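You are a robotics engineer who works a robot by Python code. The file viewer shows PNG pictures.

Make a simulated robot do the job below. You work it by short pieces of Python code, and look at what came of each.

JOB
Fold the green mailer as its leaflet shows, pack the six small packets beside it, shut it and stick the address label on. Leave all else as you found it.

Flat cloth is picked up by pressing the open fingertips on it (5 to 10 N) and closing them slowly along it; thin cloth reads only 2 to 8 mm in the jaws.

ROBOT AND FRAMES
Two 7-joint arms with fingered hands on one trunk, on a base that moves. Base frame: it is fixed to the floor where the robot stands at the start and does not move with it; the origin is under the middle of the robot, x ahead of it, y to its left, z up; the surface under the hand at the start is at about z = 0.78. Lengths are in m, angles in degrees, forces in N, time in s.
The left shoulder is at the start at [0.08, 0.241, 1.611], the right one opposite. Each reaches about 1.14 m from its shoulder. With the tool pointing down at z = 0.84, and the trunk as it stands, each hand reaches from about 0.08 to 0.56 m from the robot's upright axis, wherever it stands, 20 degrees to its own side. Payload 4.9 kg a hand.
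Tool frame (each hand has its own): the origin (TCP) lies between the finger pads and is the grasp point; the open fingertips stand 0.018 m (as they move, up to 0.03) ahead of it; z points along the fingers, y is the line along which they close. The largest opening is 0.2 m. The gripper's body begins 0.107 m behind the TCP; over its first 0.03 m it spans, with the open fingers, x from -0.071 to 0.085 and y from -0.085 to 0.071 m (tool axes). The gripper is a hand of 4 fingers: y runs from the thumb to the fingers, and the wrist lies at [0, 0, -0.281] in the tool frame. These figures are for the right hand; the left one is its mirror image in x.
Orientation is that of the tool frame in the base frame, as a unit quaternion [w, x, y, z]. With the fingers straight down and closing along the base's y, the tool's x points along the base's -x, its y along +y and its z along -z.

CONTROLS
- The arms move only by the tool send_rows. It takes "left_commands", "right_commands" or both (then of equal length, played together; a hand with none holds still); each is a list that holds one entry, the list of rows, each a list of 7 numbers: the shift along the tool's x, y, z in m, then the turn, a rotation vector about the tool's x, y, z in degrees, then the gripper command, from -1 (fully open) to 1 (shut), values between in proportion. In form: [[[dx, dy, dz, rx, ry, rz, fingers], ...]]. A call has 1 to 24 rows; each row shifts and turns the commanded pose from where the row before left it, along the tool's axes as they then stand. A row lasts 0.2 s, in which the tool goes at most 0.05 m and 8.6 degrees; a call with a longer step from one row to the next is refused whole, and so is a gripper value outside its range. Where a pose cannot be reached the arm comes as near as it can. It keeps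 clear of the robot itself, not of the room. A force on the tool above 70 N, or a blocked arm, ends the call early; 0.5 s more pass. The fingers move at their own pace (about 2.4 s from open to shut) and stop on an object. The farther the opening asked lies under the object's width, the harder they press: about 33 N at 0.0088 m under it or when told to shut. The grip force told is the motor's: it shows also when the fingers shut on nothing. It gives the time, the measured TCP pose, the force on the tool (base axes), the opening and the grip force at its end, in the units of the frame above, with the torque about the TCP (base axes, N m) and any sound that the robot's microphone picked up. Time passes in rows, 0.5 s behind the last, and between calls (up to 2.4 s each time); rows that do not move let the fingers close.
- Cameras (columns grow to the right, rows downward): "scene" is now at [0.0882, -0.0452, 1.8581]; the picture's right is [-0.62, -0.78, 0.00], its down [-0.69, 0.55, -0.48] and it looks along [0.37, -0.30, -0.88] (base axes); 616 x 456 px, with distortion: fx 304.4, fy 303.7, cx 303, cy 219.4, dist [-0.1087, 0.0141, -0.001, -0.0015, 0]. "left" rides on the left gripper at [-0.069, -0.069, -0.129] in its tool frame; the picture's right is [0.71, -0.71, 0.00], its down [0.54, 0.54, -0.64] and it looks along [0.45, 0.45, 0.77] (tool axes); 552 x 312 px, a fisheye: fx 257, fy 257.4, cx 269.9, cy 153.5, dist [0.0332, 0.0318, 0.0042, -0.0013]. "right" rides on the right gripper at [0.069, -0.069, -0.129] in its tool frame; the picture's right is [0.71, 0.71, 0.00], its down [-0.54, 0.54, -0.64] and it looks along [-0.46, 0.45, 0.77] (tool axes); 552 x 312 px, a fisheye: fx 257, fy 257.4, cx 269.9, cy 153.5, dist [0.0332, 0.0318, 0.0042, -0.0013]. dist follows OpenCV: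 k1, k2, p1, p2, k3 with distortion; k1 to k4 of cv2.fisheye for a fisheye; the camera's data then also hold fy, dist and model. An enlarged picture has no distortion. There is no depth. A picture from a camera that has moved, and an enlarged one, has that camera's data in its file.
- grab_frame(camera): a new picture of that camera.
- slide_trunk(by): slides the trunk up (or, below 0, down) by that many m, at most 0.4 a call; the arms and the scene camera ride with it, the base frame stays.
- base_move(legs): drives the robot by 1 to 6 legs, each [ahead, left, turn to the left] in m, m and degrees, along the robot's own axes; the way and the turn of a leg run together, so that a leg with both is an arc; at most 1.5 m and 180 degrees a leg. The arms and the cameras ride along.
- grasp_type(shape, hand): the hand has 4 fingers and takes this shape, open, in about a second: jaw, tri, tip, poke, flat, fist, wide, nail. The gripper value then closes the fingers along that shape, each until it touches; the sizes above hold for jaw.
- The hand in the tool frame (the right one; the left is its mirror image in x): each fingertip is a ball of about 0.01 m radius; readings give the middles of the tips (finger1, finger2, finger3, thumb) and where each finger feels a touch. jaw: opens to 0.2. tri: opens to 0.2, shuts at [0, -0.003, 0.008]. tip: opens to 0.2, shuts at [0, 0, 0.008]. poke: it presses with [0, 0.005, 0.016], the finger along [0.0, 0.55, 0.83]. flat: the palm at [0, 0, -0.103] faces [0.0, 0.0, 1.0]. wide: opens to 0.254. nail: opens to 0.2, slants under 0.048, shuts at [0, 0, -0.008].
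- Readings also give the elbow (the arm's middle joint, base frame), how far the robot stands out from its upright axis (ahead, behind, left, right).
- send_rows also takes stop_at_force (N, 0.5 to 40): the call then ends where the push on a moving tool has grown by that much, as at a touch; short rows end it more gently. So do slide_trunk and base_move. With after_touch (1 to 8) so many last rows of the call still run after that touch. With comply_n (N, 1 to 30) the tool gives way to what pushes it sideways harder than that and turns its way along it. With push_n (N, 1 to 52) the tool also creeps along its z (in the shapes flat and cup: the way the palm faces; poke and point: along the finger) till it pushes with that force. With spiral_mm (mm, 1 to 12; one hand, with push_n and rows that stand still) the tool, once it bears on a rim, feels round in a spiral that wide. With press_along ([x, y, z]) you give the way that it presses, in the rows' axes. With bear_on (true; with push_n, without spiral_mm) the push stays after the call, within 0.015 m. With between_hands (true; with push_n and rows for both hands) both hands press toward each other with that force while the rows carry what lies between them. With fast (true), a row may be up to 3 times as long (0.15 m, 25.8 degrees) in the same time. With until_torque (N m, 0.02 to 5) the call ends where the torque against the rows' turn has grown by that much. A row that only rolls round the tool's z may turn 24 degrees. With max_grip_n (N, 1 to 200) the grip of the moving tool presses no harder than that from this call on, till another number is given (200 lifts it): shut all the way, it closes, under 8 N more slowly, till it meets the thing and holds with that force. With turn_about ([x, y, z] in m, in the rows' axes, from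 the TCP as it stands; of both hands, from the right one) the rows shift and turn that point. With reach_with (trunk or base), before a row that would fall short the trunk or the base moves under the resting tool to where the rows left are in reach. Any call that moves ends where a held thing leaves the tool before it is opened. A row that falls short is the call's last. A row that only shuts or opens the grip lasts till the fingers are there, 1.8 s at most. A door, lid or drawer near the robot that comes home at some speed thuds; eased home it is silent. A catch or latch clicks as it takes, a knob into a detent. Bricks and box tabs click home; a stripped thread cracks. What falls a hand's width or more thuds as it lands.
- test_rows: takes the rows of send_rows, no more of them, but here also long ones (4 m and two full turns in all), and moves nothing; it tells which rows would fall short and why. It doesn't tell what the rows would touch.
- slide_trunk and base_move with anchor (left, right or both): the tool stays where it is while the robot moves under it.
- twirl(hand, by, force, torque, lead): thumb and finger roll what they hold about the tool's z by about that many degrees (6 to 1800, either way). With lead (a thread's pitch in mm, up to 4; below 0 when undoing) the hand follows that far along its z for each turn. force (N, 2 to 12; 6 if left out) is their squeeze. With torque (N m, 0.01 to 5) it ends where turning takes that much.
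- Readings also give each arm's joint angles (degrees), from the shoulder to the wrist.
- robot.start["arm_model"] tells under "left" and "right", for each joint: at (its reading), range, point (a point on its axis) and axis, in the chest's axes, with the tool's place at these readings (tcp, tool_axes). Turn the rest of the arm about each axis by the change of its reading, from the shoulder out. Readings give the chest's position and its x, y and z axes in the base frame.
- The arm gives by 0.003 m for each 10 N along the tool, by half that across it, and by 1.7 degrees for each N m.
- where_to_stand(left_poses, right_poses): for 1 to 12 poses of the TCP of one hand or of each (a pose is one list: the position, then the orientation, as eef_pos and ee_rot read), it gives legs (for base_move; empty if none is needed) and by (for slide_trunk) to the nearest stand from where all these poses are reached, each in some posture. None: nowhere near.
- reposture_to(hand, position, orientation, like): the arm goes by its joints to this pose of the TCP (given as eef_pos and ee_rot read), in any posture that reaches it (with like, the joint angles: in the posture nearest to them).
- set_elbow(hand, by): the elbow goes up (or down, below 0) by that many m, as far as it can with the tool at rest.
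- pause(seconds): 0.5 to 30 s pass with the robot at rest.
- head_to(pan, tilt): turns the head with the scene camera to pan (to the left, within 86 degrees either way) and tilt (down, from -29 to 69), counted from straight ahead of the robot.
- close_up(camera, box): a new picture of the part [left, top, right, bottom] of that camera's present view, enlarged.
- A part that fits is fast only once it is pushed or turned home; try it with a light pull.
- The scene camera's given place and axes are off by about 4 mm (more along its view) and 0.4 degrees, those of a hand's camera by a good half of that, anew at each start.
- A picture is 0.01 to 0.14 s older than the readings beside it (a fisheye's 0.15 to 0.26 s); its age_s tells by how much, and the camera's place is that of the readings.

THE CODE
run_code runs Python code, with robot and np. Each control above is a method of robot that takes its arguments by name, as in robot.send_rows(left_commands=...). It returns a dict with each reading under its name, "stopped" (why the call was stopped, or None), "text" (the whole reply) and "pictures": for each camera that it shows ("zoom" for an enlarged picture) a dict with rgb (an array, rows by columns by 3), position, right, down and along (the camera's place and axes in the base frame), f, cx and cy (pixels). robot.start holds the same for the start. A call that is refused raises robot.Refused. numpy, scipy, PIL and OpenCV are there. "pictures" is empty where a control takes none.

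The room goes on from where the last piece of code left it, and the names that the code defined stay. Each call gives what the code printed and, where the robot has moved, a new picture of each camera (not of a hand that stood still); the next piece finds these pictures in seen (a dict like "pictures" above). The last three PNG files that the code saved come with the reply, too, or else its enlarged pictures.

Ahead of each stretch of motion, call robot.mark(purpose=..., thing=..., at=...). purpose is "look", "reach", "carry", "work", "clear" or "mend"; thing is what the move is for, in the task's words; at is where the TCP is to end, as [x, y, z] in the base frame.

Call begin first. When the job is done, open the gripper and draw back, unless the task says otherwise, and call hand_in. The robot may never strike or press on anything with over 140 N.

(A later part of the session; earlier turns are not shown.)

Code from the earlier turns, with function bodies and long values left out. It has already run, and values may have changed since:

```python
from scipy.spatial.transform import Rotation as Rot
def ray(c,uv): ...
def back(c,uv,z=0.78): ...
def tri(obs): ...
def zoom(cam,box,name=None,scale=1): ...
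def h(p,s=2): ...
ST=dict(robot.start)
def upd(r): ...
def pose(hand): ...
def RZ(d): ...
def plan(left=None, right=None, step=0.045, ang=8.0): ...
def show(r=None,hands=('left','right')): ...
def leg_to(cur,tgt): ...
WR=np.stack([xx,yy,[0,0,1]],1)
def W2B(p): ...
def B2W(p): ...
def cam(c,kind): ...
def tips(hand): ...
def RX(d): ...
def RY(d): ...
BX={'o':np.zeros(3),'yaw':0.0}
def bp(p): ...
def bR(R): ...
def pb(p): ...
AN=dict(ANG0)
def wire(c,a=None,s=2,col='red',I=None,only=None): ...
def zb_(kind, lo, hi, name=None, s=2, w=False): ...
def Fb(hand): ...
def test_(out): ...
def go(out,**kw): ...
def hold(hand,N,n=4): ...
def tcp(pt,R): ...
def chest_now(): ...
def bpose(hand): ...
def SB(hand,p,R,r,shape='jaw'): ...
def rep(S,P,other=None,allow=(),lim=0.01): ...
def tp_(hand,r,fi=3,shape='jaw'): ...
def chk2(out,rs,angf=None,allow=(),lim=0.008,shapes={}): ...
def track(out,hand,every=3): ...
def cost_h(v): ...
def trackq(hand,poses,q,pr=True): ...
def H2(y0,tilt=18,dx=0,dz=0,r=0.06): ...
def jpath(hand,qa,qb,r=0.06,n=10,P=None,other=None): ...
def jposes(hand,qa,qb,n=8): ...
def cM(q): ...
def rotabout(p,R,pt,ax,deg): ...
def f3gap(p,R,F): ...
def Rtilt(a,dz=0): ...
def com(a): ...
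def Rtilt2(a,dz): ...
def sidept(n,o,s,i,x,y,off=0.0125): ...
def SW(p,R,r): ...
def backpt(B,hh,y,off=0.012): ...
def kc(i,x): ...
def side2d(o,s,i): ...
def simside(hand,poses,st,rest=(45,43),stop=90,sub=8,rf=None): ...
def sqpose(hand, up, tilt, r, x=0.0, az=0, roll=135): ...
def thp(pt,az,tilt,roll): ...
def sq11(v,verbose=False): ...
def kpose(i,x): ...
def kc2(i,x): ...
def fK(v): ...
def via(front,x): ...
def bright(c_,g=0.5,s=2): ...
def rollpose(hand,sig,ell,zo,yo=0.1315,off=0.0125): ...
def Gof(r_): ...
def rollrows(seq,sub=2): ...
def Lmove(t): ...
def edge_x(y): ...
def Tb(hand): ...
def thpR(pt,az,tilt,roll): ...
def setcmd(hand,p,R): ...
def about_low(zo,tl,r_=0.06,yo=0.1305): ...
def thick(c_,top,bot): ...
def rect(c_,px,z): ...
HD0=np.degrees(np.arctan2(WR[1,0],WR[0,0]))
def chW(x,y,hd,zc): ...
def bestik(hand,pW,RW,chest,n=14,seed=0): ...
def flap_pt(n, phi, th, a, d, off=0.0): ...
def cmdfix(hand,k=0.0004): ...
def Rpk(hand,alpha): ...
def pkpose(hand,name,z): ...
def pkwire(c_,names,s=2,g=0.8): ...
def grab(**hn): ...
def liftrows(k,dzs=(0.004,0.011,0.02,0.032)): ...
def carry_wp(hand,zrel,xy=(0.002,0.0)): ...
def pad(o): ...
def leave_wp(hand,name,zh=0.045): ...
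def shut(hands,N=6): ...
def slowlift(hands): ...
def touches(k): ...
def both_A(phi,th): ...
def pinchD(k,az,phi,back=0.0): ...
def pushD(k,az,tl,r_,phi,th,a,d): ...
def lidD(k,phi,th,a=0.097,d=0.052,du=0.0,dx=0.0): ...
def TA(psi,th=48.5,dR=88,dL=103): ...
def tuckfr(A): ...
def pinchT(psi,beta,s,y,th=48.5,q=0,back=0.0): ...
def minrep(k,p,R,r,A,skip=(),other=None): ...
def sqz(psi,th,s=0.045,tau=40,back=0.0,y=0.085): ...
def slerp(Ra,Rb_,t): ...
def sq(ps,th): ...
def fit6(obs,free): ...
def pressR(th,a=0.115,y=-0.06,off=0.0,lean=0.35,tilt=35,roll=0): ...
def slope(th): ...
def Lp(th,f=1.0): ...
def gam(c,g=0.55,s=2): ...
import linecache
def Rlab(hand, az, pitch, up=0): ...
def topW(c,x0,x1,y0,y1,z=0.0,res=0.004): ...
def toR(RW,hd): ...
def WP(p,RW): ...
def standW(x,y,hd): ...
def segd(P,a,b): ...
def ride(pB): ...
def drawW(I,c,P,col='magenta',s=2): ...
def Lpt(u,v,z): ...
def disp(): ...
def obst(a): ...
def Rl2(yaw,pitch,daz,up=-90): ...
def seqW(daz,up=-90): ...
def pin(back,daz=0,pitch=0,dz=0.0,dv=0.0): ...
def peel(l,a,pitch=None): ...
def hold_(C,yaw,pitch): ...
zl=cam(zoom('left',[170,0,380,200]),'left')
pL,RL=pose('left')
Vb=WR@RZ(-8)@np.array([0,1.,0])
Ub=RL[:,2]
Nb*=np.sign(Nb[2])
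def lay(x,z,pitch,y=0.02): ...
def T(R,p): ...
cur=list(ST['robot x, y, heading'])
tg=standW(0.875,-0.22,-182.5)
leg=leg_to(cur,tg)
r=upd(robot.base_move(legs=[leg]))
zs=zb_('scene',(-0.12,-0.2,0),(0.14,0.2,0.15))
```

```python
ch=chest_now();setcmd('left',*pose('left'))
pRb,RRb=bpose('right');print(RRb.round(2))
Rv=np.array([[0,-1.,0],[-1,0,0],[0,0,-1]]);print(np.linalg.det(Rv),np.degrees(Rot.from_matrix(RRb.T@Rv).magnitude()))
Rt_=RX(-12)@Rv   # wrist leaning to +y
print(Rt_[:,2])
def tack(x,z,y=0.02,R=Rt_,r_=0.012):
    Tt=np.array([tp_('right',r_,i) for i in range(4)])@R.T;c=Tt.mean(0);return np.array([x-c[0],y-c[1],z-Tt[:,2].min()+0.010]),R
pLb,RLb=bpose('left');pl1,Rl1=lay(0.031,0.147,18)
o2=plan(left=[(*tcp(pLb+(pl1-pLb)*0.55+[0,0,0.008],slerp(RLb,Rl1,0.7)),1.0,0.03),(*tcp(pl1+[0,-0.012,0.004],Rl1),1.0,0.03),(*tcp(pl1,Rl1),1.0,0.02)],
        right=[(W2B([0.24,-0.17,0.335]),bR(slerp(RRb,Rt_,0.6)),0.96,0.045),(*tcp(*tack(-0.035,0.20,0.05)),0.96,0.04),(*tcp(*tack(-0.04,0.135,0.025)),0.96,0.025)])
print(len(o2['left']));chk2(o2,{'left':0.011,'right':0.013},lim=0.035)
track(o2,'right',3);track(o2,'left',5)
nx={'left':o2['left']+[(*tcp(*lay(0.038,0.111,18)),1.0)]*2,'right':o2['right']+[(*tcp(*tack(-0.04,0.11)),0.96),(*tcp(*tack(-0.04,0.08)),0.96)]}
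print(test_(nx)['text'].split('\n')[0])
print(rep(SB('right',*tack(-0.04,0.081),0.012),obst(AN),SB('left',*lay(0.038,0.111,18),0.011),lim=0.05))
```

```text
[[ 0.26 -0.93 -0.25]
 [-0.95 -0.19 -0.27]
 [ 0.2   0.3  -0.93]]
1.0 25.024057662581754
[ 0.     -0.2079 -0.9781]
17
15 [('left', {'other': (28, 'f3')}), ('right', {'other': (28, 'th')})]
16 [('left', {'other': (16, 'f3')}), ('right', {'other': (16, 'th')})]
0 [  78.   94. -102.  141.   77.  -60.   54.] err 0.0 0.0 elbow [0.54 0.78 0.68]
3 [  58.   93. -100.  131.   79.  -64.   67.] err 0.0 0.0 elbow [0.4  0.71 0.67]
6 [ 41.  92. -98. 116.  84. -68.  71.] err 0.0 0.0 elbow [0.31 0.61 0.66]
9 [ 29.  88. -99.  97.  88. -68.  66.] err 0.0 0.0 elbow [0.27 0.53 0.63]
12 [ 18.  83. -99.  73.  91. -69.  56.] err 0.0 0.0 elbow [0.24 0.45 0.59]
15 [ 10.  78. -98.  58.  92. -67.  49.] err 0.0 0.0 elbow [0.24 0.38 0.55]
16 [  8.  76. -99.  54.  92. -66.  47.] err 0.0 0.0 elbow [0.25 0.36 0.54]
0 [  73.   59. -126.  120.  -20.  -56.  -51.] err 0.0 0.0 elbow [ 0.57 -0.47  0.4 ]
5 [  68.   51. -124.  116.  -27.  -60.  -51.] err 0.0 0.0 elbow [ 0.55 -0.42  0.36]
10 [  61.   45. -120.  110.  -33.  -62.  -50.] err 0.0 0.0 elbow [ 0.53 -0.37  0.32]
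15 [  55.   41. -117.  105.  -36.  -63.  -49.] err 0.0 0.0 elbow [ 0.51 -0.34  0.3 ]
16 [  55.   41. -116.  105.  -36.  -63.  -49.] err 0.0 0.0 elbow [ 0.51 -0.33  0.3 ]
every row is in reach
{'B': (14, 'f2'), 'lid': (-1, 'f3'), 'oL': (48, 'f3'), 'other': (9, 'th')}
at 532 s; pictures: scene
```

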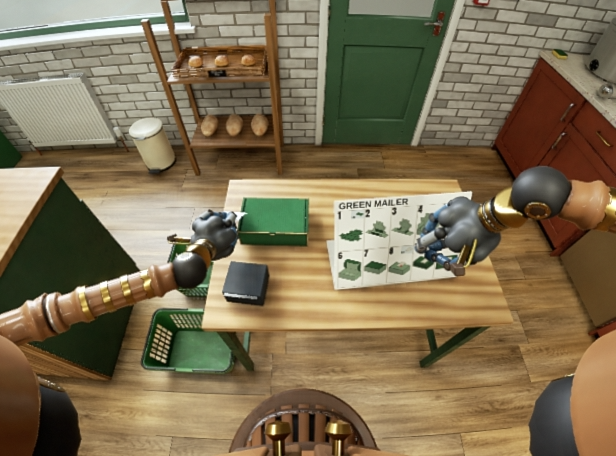

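```python
Rt_=RY(-6)@RX(-12)@Rv;print(Rt_[:,2])
def tack(x,z,y=0.02,R=None,r_=0.012):
    R=Rt_ if R is None else R
    Tt=np.array([tp_('right',r_,i) for i in range(4)])@R.T;c=Tt.mean(0);return np.array([x-c[0],y-c[1],z-Tt[:,2].min()+0.010]),R
o2=plan(left=[(*tcp(pLb+(pl1-pLb)*0.55+[0,0,0.008],slerp(RLb,Rl1,0.7)),1.0,0.03),(*tcp(pl1+[0,-0.012,0.004],Rl1),1.0,0.03),(*tcp(pl1,Rl1),1.0,0.02)],
        right=[(W2B([0.24,-0.17,0.335]),bR(slerp(RRb,Rt_,0.6)),0.96,0.045),(*tcp(*tack(-0.04,0.21,0.05)),0.96,0.04),(*tcp(*tack(-0.044,0.145,0.025)),0.96,0.025)])
chk2(o2,{'left':0.011,'right':0.013},lim=0.035)
nx={'left':o2['left']+[(*tcp(*lay(0.038,0.111,18)),1.0)]*2,'right':o2['right']+[(*tcp(*tack(-0.042,0.11)),0.96),(*tcp(*tack(-0.042,0.076)),0.96)]}
tx=test_(nx)['text'].split('\n')[0];print(tx);assert 'every row' in tx
print(rep(SB('right',*tack(-0.042,0.081),0.012),obst(AN),SB('left',*lay(0.038,0.111,18),0.011),lim=0.05))
robot.mark(purpose='carry',thing='address label',at=list(map(float,bp([0.037,0.02,0.111]))))
r=go(o2);o=o2
TGT=np.array([bp([x,0.02+y,0.0805]) for x,y in((0.057,0.038),(0.057,-0.038),(-0.057,-0.038),(-0.057,0.038))]);TGTW=B2W(TGT)
zs=zb_('scene',(-0.11,-0.14,0.05),(0.12,0.14,0.15));drawW(wire(zs,only=('lid',)),zs,TGTW).save('a.png')
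zl=cam(zoom('left',[170,0,380,200]),'left');drawW(wire(zl,only=('lid',),I=gam(zl,0.8)),zl,TGTW).save('b.png')
zr=cam(zoom('right',[150,0,400,220]),'right');drawW(wire(zr,only=('lid',),I=gam(zr,0.8)),zr,TGTW).save('c.png')
print(pb(tips('left')).round(4).tolist())
```

```text
[ 0.1022 -0.2079 -0.9728]
16 [('left', {'other': (31, 'f3')}), ('right', {'other': (31, 'th')})]
every row is in reach
{'B': (11, 'f2'), 'lid': (-1, 'f3'), 'oL': (48, 'f3'), 'other': (18, 'th')}
left err mm [1.2 2.2 0.7] deg 0.24
right err mm [ 1.  -0.7  1. ] deg 0.11
left p [ 0.6438 -0.3371  0.9299] F [0.3, -0.2, -0.4] T [-0.01, 0.03, -0.01] w 0.0038 23.1 q [56.1, 40.9, -117.3, 106.3, -36.9, -63.4, -49.1] el [0.3638, 0.1863, 1.0839]
right p [ 0.7153 -0.3813  0.9463] F [0.7, 0.0, 0.1] T [0.02, -0.01, 0.01] w 0.0038 0.1 q [4.1, 77.1, -97.6, 46.0, 98.9, -71.4, 41.8] el [0.3175, -0.5397, 1.3303]
  > left_touch: [[-0.005, -0.0002, 0.0072], [-0.0002, 0.0051, 0.007], [0.0046, 0.001, 0.0075], [-0.0002, -0.0046, 0.0068]]
[[0.0332, 0.0112, 0.1405], [0.0332, 0.0249, 0.1409], [0.0291, 0.025, 0.154], [0.0293, 0.0113, 0.1536]]
at 537 s; pictures: scene, right, left, a.png, b.png, c.png
```

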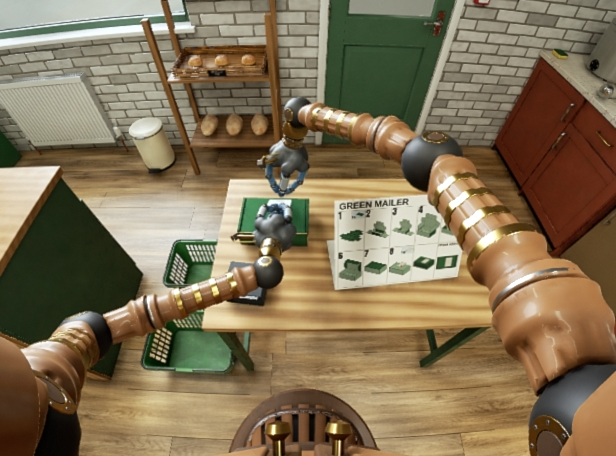

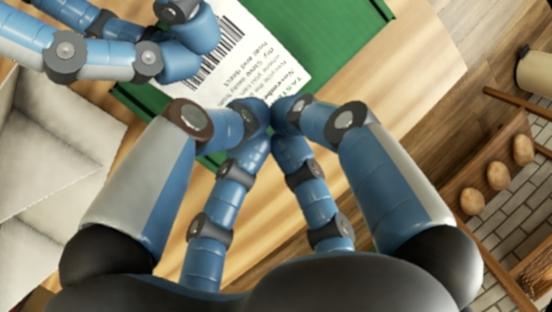

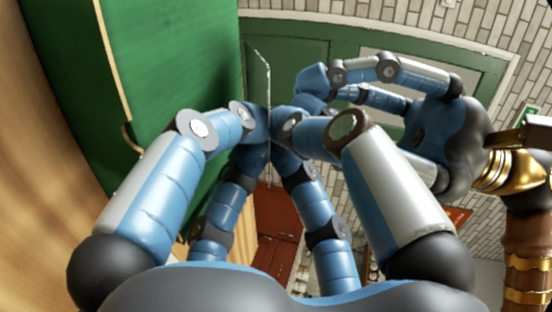

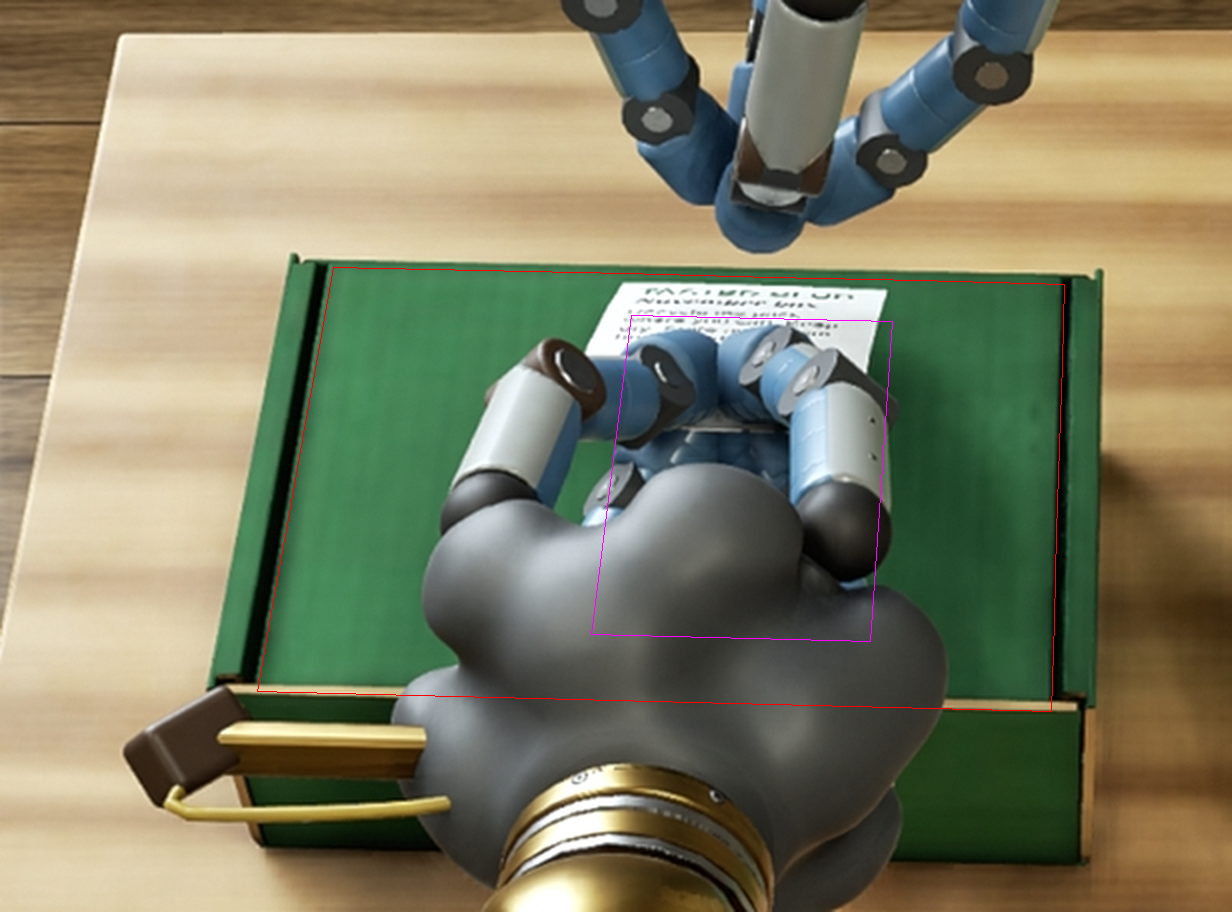

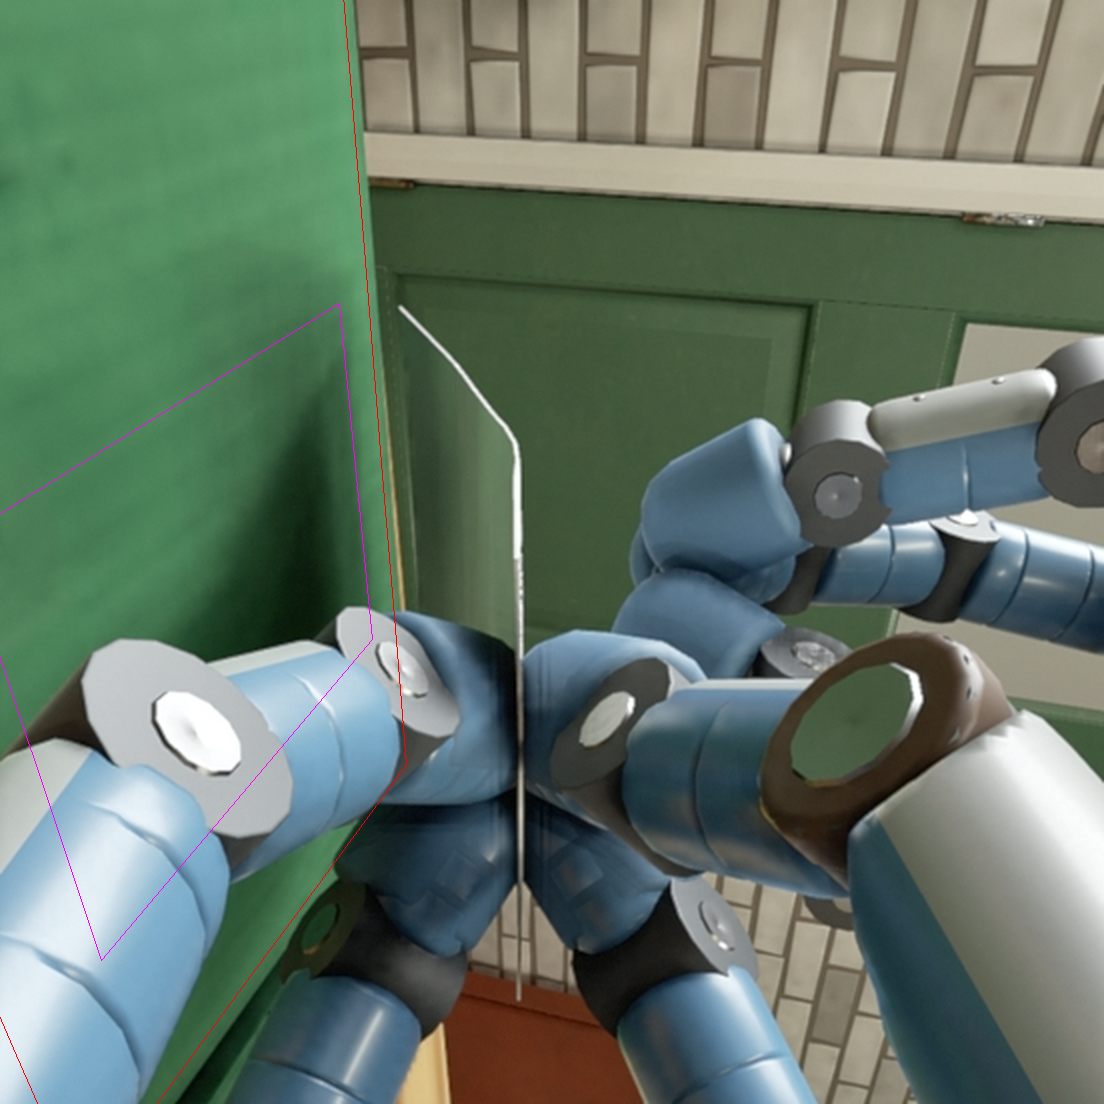

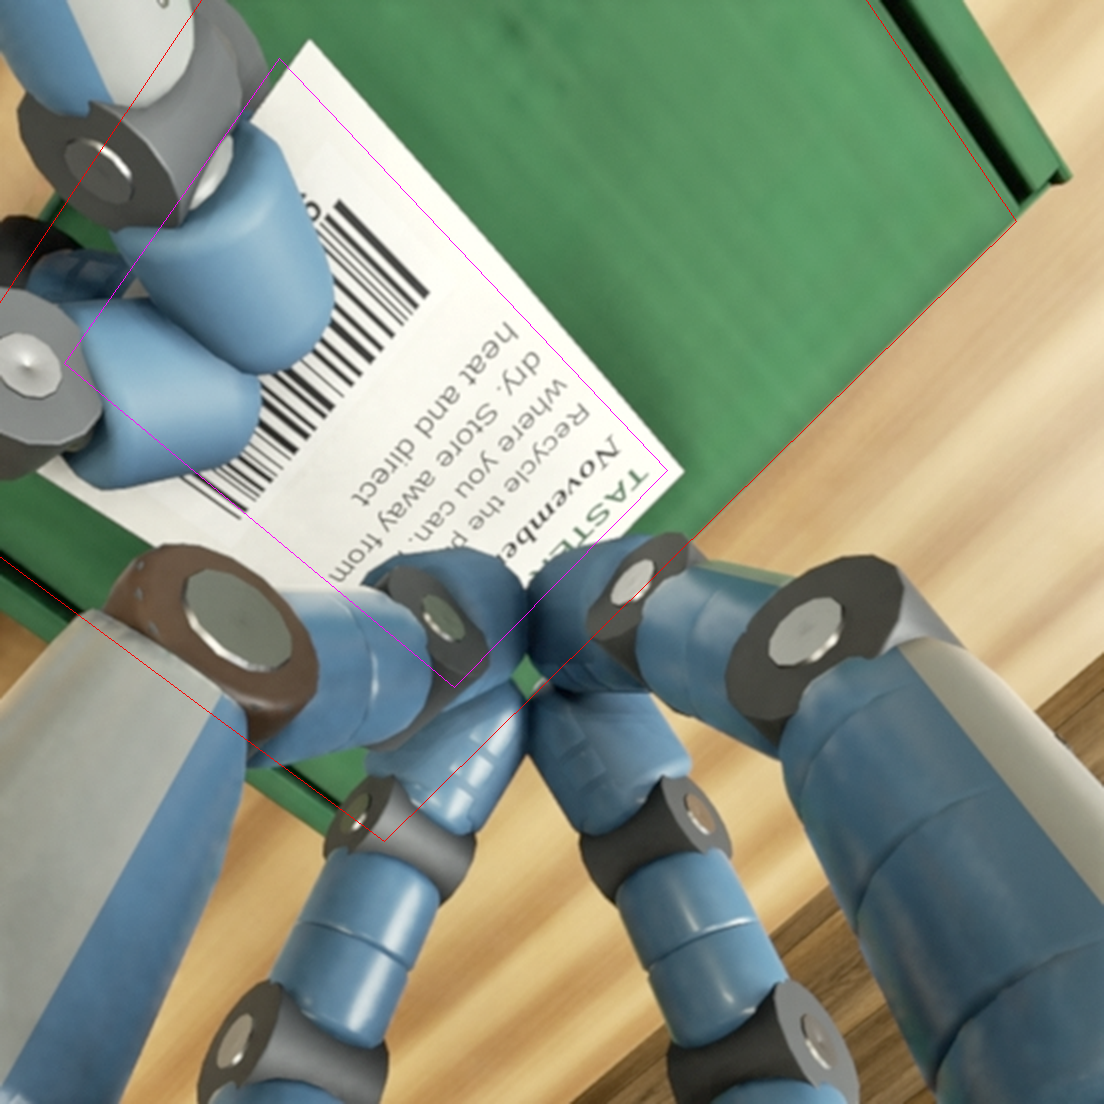

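```python
p,e=tri([(zs,h((622,282))),(zl,h((400,306))),(zr,h((685,471)))]);print(pb(p).round(4),e)
for pr in([(zs,h((622,282))),(zl,h((400,306)))],[(zl,h((400,306))),(zr,h((685,471)))],[(zs,h((622,282))),(zr,h((685,471)))]): print(pb(tri(pr)[0]).round(4))
zz=pb(p)[2];print(pb(back(zs,[h((622,282)),h((887,289))],0.78+zz)).round(4))
print('box corners',pb(back(zs,[h(x) for x in((292,254),(1102,270),(1097,706),(207,686),(326,264),(1062,277))],0.78+0.081)).round(4))
print('near corner',pb(tri([(zl,h((518,556))),(zr,h((309,40)))])[0]).round(4))
```

```text
[-0.0563 -0.0195  0.0946] [np.float64(0.001), np.float64(0.0011), np.float64(0.0009)]
[-0.0576 -0.019   0.0938]
[-0.0558 -0.0196  0.0943]
[-0.0554 -0.0197  0.0971]
[[-0.0577 -0.0196  0.0946]
 [-0.0573  0.0569  0.0946]]
box corners [[-0.0773 -0.12    0.081 ]
 [-0.0784  0.1185  0.081 ]
 [ 0.0769  0.12    0.081 ]
 [ 0.0777 -0.1199  0.081 ]
 [-0.0738 -0.1095  0.081 ]
 [-0.0753  0.1068  0.081 ]]
near corner [ 0.0415 -0.0198  0.1502]
at 537 s; pictures: none, as the robot has not moved
```

```python
for k in ('left','right'): setcmd(k,*o[k][-1][:2])
seq=[(0.031,0.140),(0.031,0.134),(0.0335,0.127),(0.0358,0.120),(0.0372,0.114)]
o2={'left':[(*tcp(*lay(x,z,18,y=0.021)),1.0) for x,z in seq],'right':[(*tcp(*tack(-0.043,z,0.021)),0.96) for z in (0.138,0.131,0.124,0.117,0.110)]}
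r=go(o2,stop_at_force=5);o=o2
zs=zb_('scene',(-0.11,-0.14,0.05),(0.12,0.14,0.15));drawW(wire(zs,only=('lid',)),zs,TGTW).save('a.png')
zl=cam(zoom('left',[170,0,380,200]),'left');drawW(wire(zl,only=('lid',),I=gam(zl,0.8)),zl,TGTW).save('b.png')
zr=cam(zoom('right',[150,0,400,220]),'right');drawW(wire(zr,only=('lid',),I=gam(zr,0.8)),zr,TGTW).save('c.png')
print(pb(tips('left')).round(4).tolist(),pb(tips('right')).round(4).tolist())
```

```text
left err mm [ 2.3 -0.6  1.9] deg 0.24
right err mm [-1.9  2.5  2.9] deg 0.06
left p [ 0.6388 -0.3382  0.8981] F [-0.7, -1.0, -0.7] T [-0.02, -0.03, 0.0] w 0.004 22.9 q [56.2, 39.4, -119.1, 102.4, -40.2, -61.8, -45.7] el [0.3544, 0.18, 1.0743]
right p [ 0.7132 -0.3741  0.9132] F [0.2, 0.3, -0.2] T [0.02, 0.01, 0.01] w 0.0038 0.1 q [1.8, 74.3, -96.9, 41.8, 97.8, -70.0, 39.9] el [0.3187, -0.5239, 1.31]
  > left_touch: [[-0.0043, 0.0005, 0.0062], [0.0002, 0.0054, 0.0067], [0.0052, 0.0011, 0.0068], [-0.0005, -0.0035, 0.007]]
[[0.0372, 0.0143, 0.1087], [0.0381, 0.0276, 0.1095], [0.0332, 0.0281, 0.1222], [0.0333, 0.0144, 0.1218]] [[-0.0405, 0.0063, 0.127], [-0.0538, 0.0194, 0.1233], [-0.0394, 0.0316, 0.1225], [-0.0267, 0.0198, 0.1259]]
at 539 s; pictures: scene, right, left, a.png, b.png, c.png
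```

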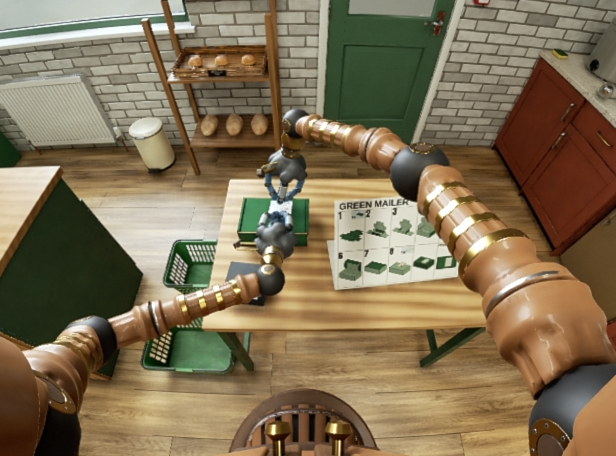

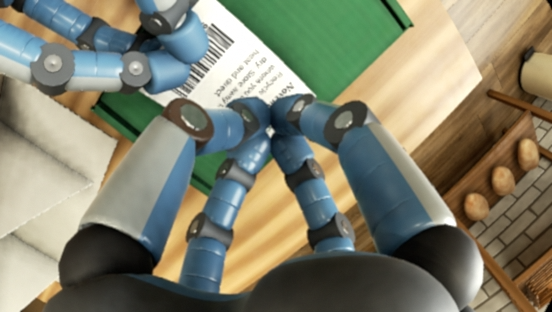

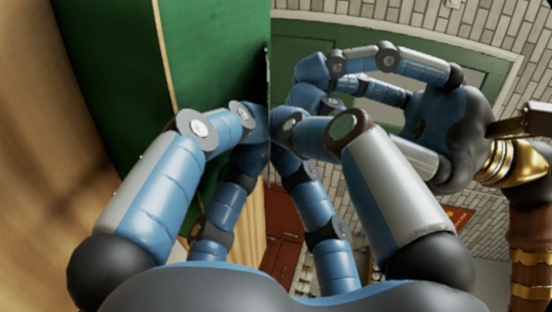

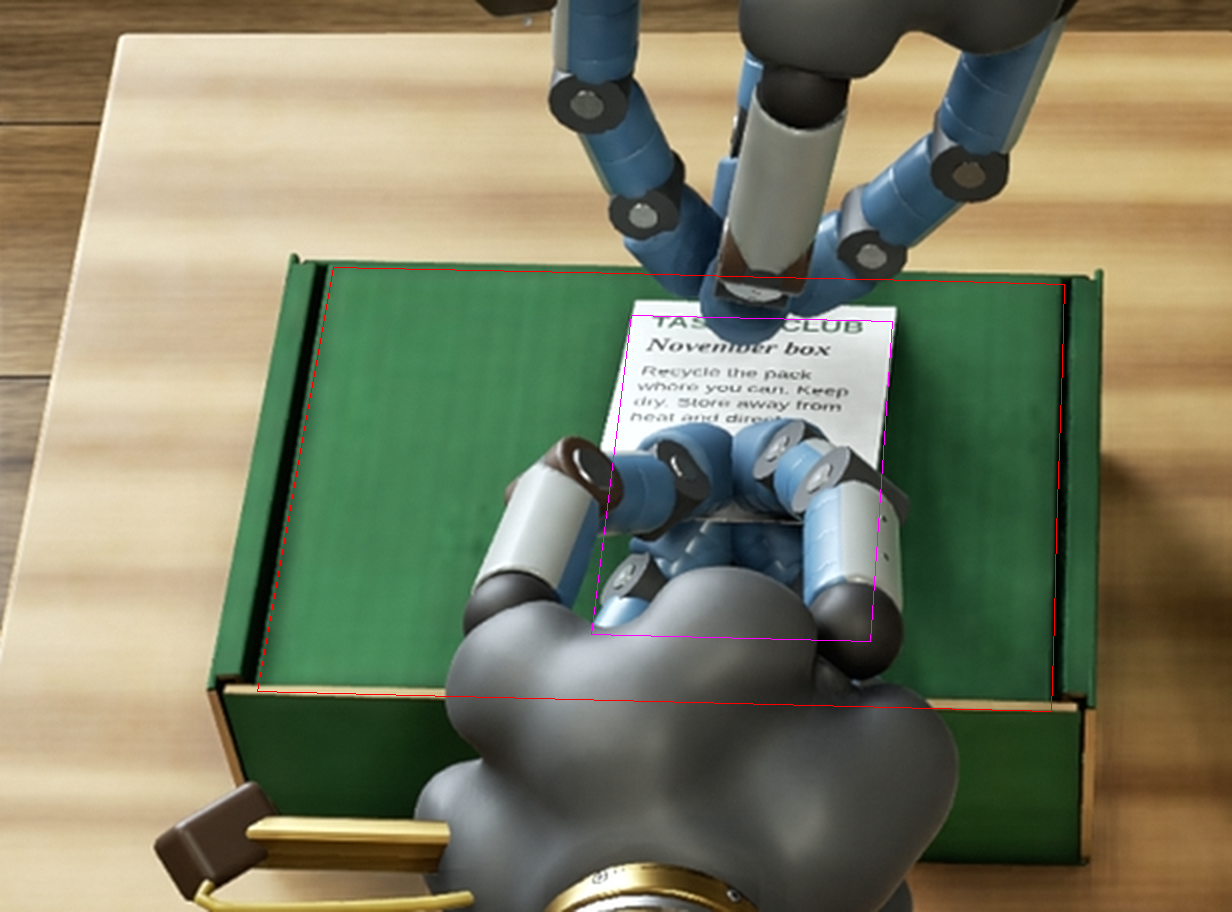

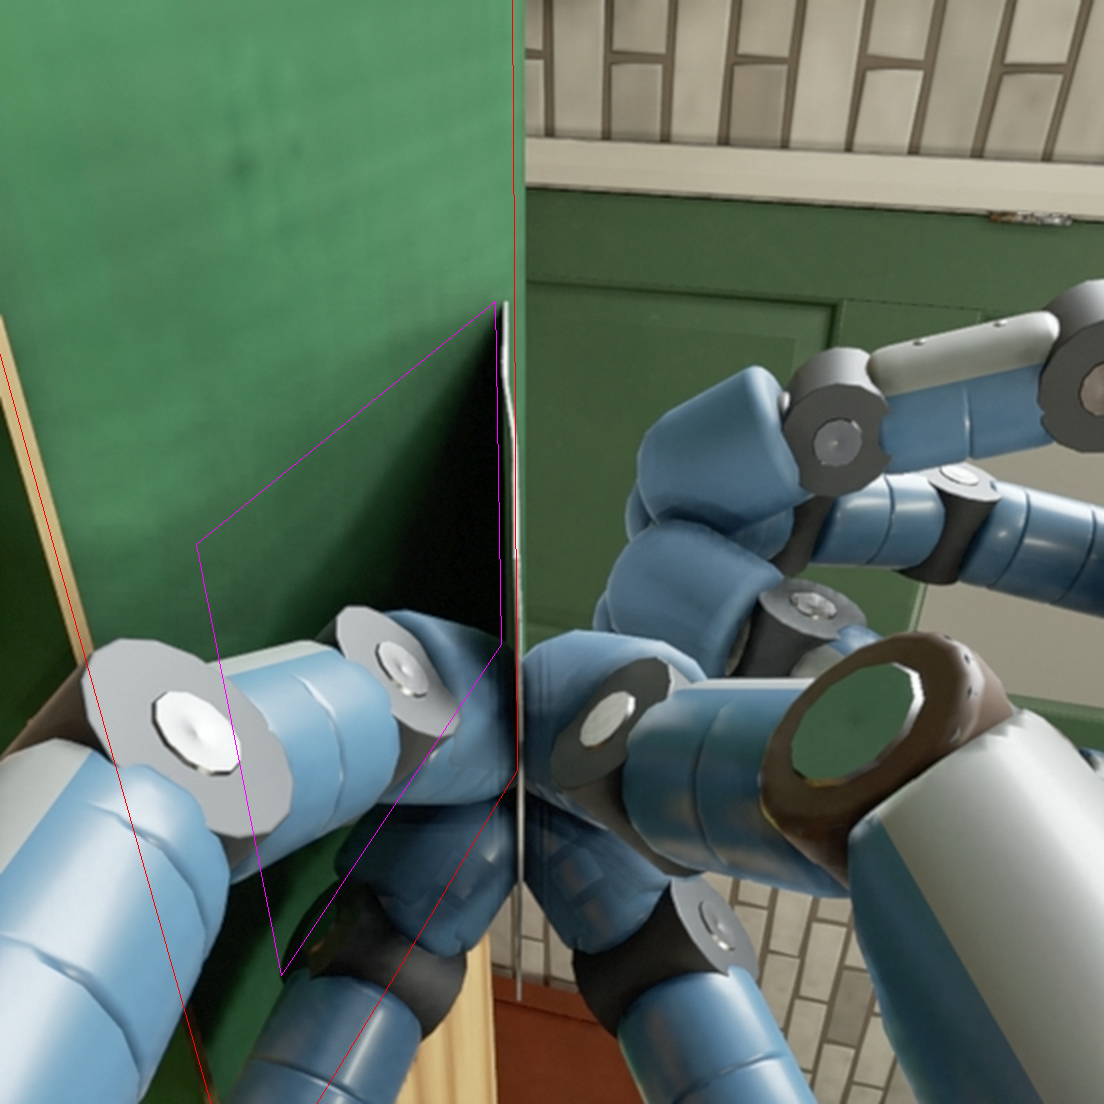

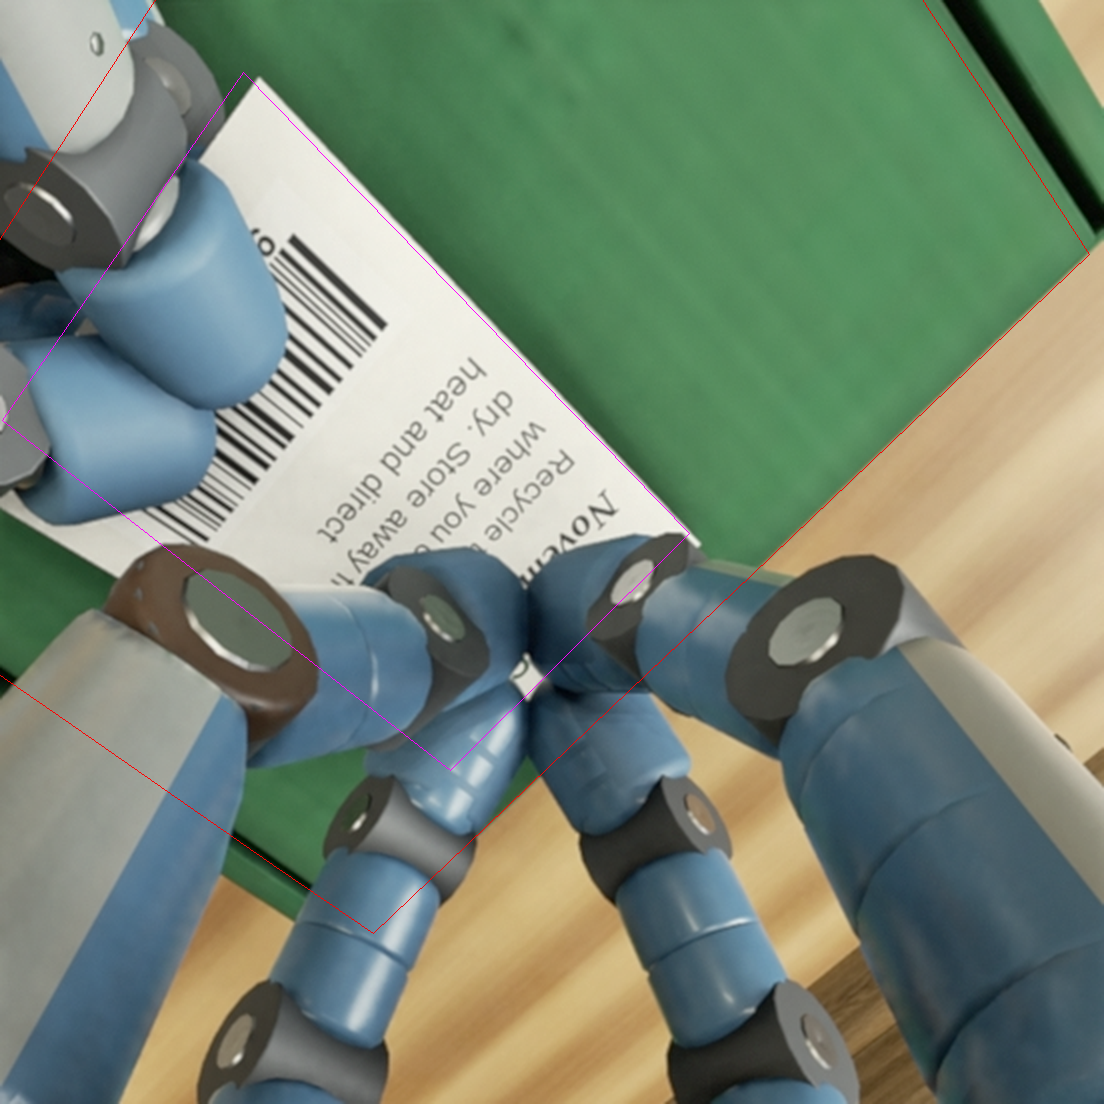

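```python
for k in ('left','right'): setcmd(k,*o[k][-1][:2])
zsq=(0.102,0.095,0.089,0.084,0.080,0.077,0.074)
o2={'left':[(*tcp(*lay(0.0372,z,18,y=0.0205)),1.0) for z in (0.1135,0.113,0.112,0.111,0.111,0.111,0.111)],'right':[(*tcp(*tack(-0.044,z,0.021)),0.96) for z in zsq]}
robot.mark(purpose='work',thing='address label (press onto the lid)',at=list(map(float,o2['right'][-1][0])))
r=go(o2,stop_at_force=5);o=o2
zs=zb_('scene',(-0.11,-0.14,0.05),(0.12,0.14,0.15));drawW(wire(zs,only=('lid',)),zs,TGTW).save('a.png')
zl=cam(zoom('left',[170,0,380,200]),'left');drawW(wire(zl,only=('lid',),I=gam(zl,0.8)),zl,TGTW).save('b.png')
print(pb(tips('left')).round(4).tolist(),pb(tips('right')).round(4).tolist(),Fb('left'),Fb('right'))
```

```text
left err mm [-0.5 -0.2  0.6] deg 0.24
right err mm [ 0.1  2.2 10. ] deg 0.06
STOPPED: stopped in row 7 (right hand): the force on the tool changed by as much as was asked; the commanded pose now lies on the row's line, as far along as the tool got
left p [ 0.6362 -0.3373  0.8938] F [0.1, -0.6, -1.1] T [-0.01, 0.02, -0.03] w 0.0044 23.9 q [56.1, 39.2, -119.2, 101.9, -40.6, -61.5, -45.3] el [0.3526, 0.1785, 1.0749]
right p [ 0.7161 -0.3748  0.8843] F [-0.3, -0.2, 0.6] T [0.01, 0.0, -0.01] w 0.0038 0.1 q [-1.0, 71.9, -95.5, 35.5, 97.3, -69.2, 36.2] el [0.3213, -0.4976, 1.2927]
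  > left_touch: [[-0.0042, -0.0001, 0.0071], [-0.0003, 0.0046, 0.0066], [0.0053, 0.0017, 0.0072], [0.0001, -0.0038, 0.0066]]
[[0.04, 0.0146, 0.1044], [0.0408, 0.0279, 0.1052], [0.0359, 0.0284, 0.1179], [0.0361, 0.0147, 0.1175]] [[-0.0434, 0.0057, 0.0981], [-0.0567, 0.0188, 0.0944], [-0.0426, 0.0305, 0.0932], [-0.0296, 0.0192, 0.097]] [-0.3471  0.4995 -1.1   ] [0.1856 0.3091 0.6   ]
at 541 s; pictures: scene, right, left, a.png, b.png
```

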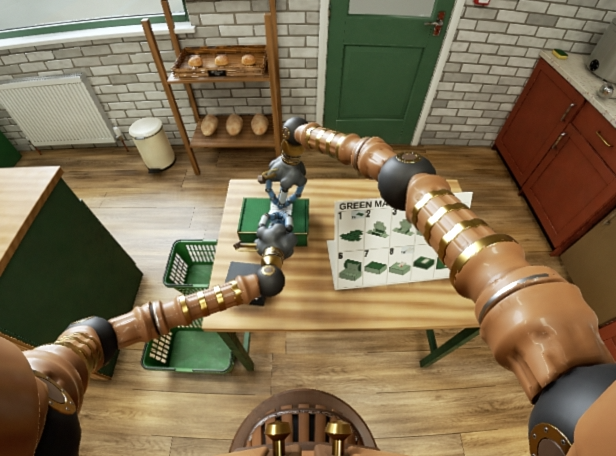

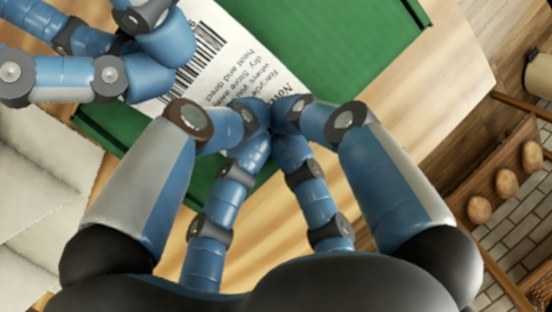

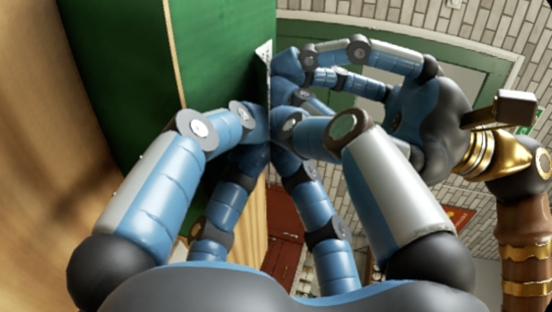

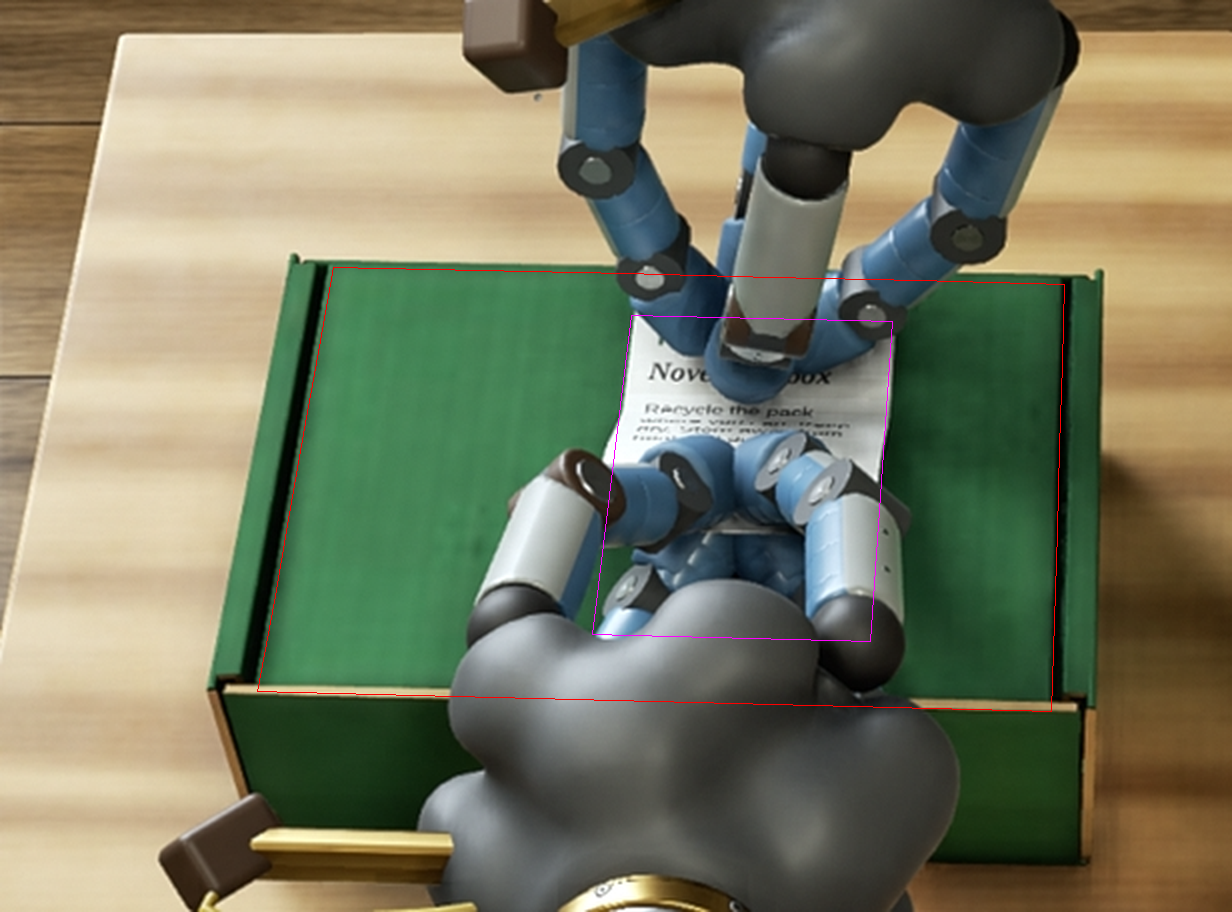

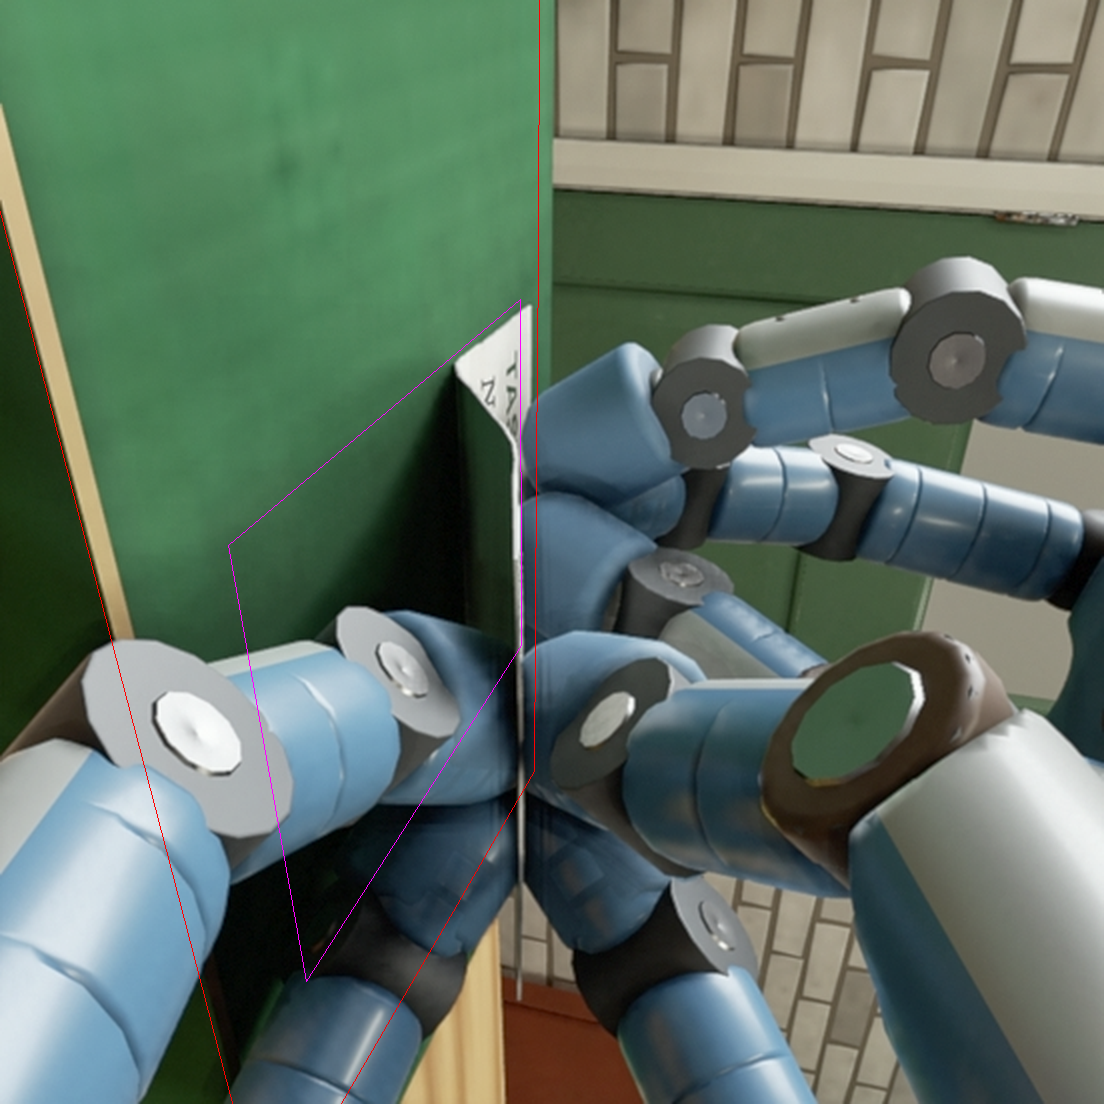

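```python
r=hold('right',7,3)
setcmd('left',*o['left'][-1][:2]);p0,R0=bpose('left');zt=R0[:,2];c=o['left'][-1]
o2=plan(left=[(*tcp(p0-zt*0.012+[0,0,0.003],R0),0.76,0.008),(*tcp(p0-zt*0.04+[0,0,0.005],R0),0.72,0.014),(*tcp(p0+[0.085,-0.02,0.05],R0),0.6,0.025)])
o2['left']=[(*tcp(p0+[0,0,0.001],R0),0.86),(*tcp(p0+[0,0,0.003],R0),0.8)]+o2['left']
chk2(o2,{'left':lambda i:[0.017,0.02,0.022,0.022,0.024,0.024,0.024][min(i,6)],'right':0.012},lim=0.006)
robot.mark(purpose='clear',thing='address label',at=list(map(float,o2['left'][-1][0])))
r=go(o2);o['left']=o2['left'];show(r,('right',))
zs=zb_('scene',(-0.11,-0.14,0.05),(0.12,0.14,0.15));drawW(wire(zs,only=('lid',)),zs,TGTW).save('a.png')
zl=cam(zoom('left',[170,0,380,200]),'left');drawW(wire(zl,only=('lid',),I=gam(zl,0.8)),zl,TGTW).save('b.png')
```

```text
right err mm [ 1.6 -1.4 -0.9] deg 0.15
right p [ 0.7177 -0.3762  0.8834] F [0.4, -0.1, 6.1] T [-0.04, -0.01, -0.01] w 0.0038 0.0 q [-1.3, 71.8, -95.3, 34.9, 97.3, -69.2, 35.8] el [0.325, -0.498, 1.2899]
  > left_touch: [[-0.0049, -0.0002, 0.0069], [-0.0004, 0.0049, 0.007], [0.0052, 0.0011, 0.0069], [0.0001, -0.004, 0.0075]]
  > right_touch: [-, [-0.0028, 0.0088, 0.0163], [-0.0075, 0.0016, 0.0134], -]
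hold tips [[-0.0455, 0.0063, 0.0972], [-0.0571, 0.0192, 0.0948], [-0.0434, 0.031, 0.0939], [-0.0317, 0.0197, 0.0961]]
0 [('left', {'F': (2, 'f1'), 'lid': (5, 'f1')})]
1 [('left', {'F': (3, 'f1'), 'lid': (5, 'f1')})]
2 [('left', {'F': (4, 'f2')})]
left err mm [-0.1  0.1 -0.9] deg 0.19
left p [ 0.5684 -0.2826  0.9423] F [-0.6, -0.2, -0.3] T [0.0, -0.02, -0.02] w 0.0411 0.1 q [66.1, 44.0, -131.4, 118.1, -41.1, -70.5, -47.4] el [0.3452, 0.2413, 1.0914]
  > left_touch: [[-0.026, -0.0054, 0.0089], -, -, -]
  > right_touch: [-, -, [-0.0079, 0.0044, 0.0156], -]
right p [ 0.7163 -0.3767  0.8834] F [-3.8, -0.9, 7.7] T [-0.03, 0.06, -0.02] w 0.0043 0.1 q [-1.6, 71.8, -95.2, 34.3, 97.4, -69.4, 35.5] el [0.3251, -0.4958, 1.2895]
  > left_touch: [[-0.026, -0.0054, 0.0089], -, -, -]
  > right_touch: [-, -, [-0.0079, 0.0044, 0.0156], -]
at 545 s; pictures: scene, left, a.png, b.png
```

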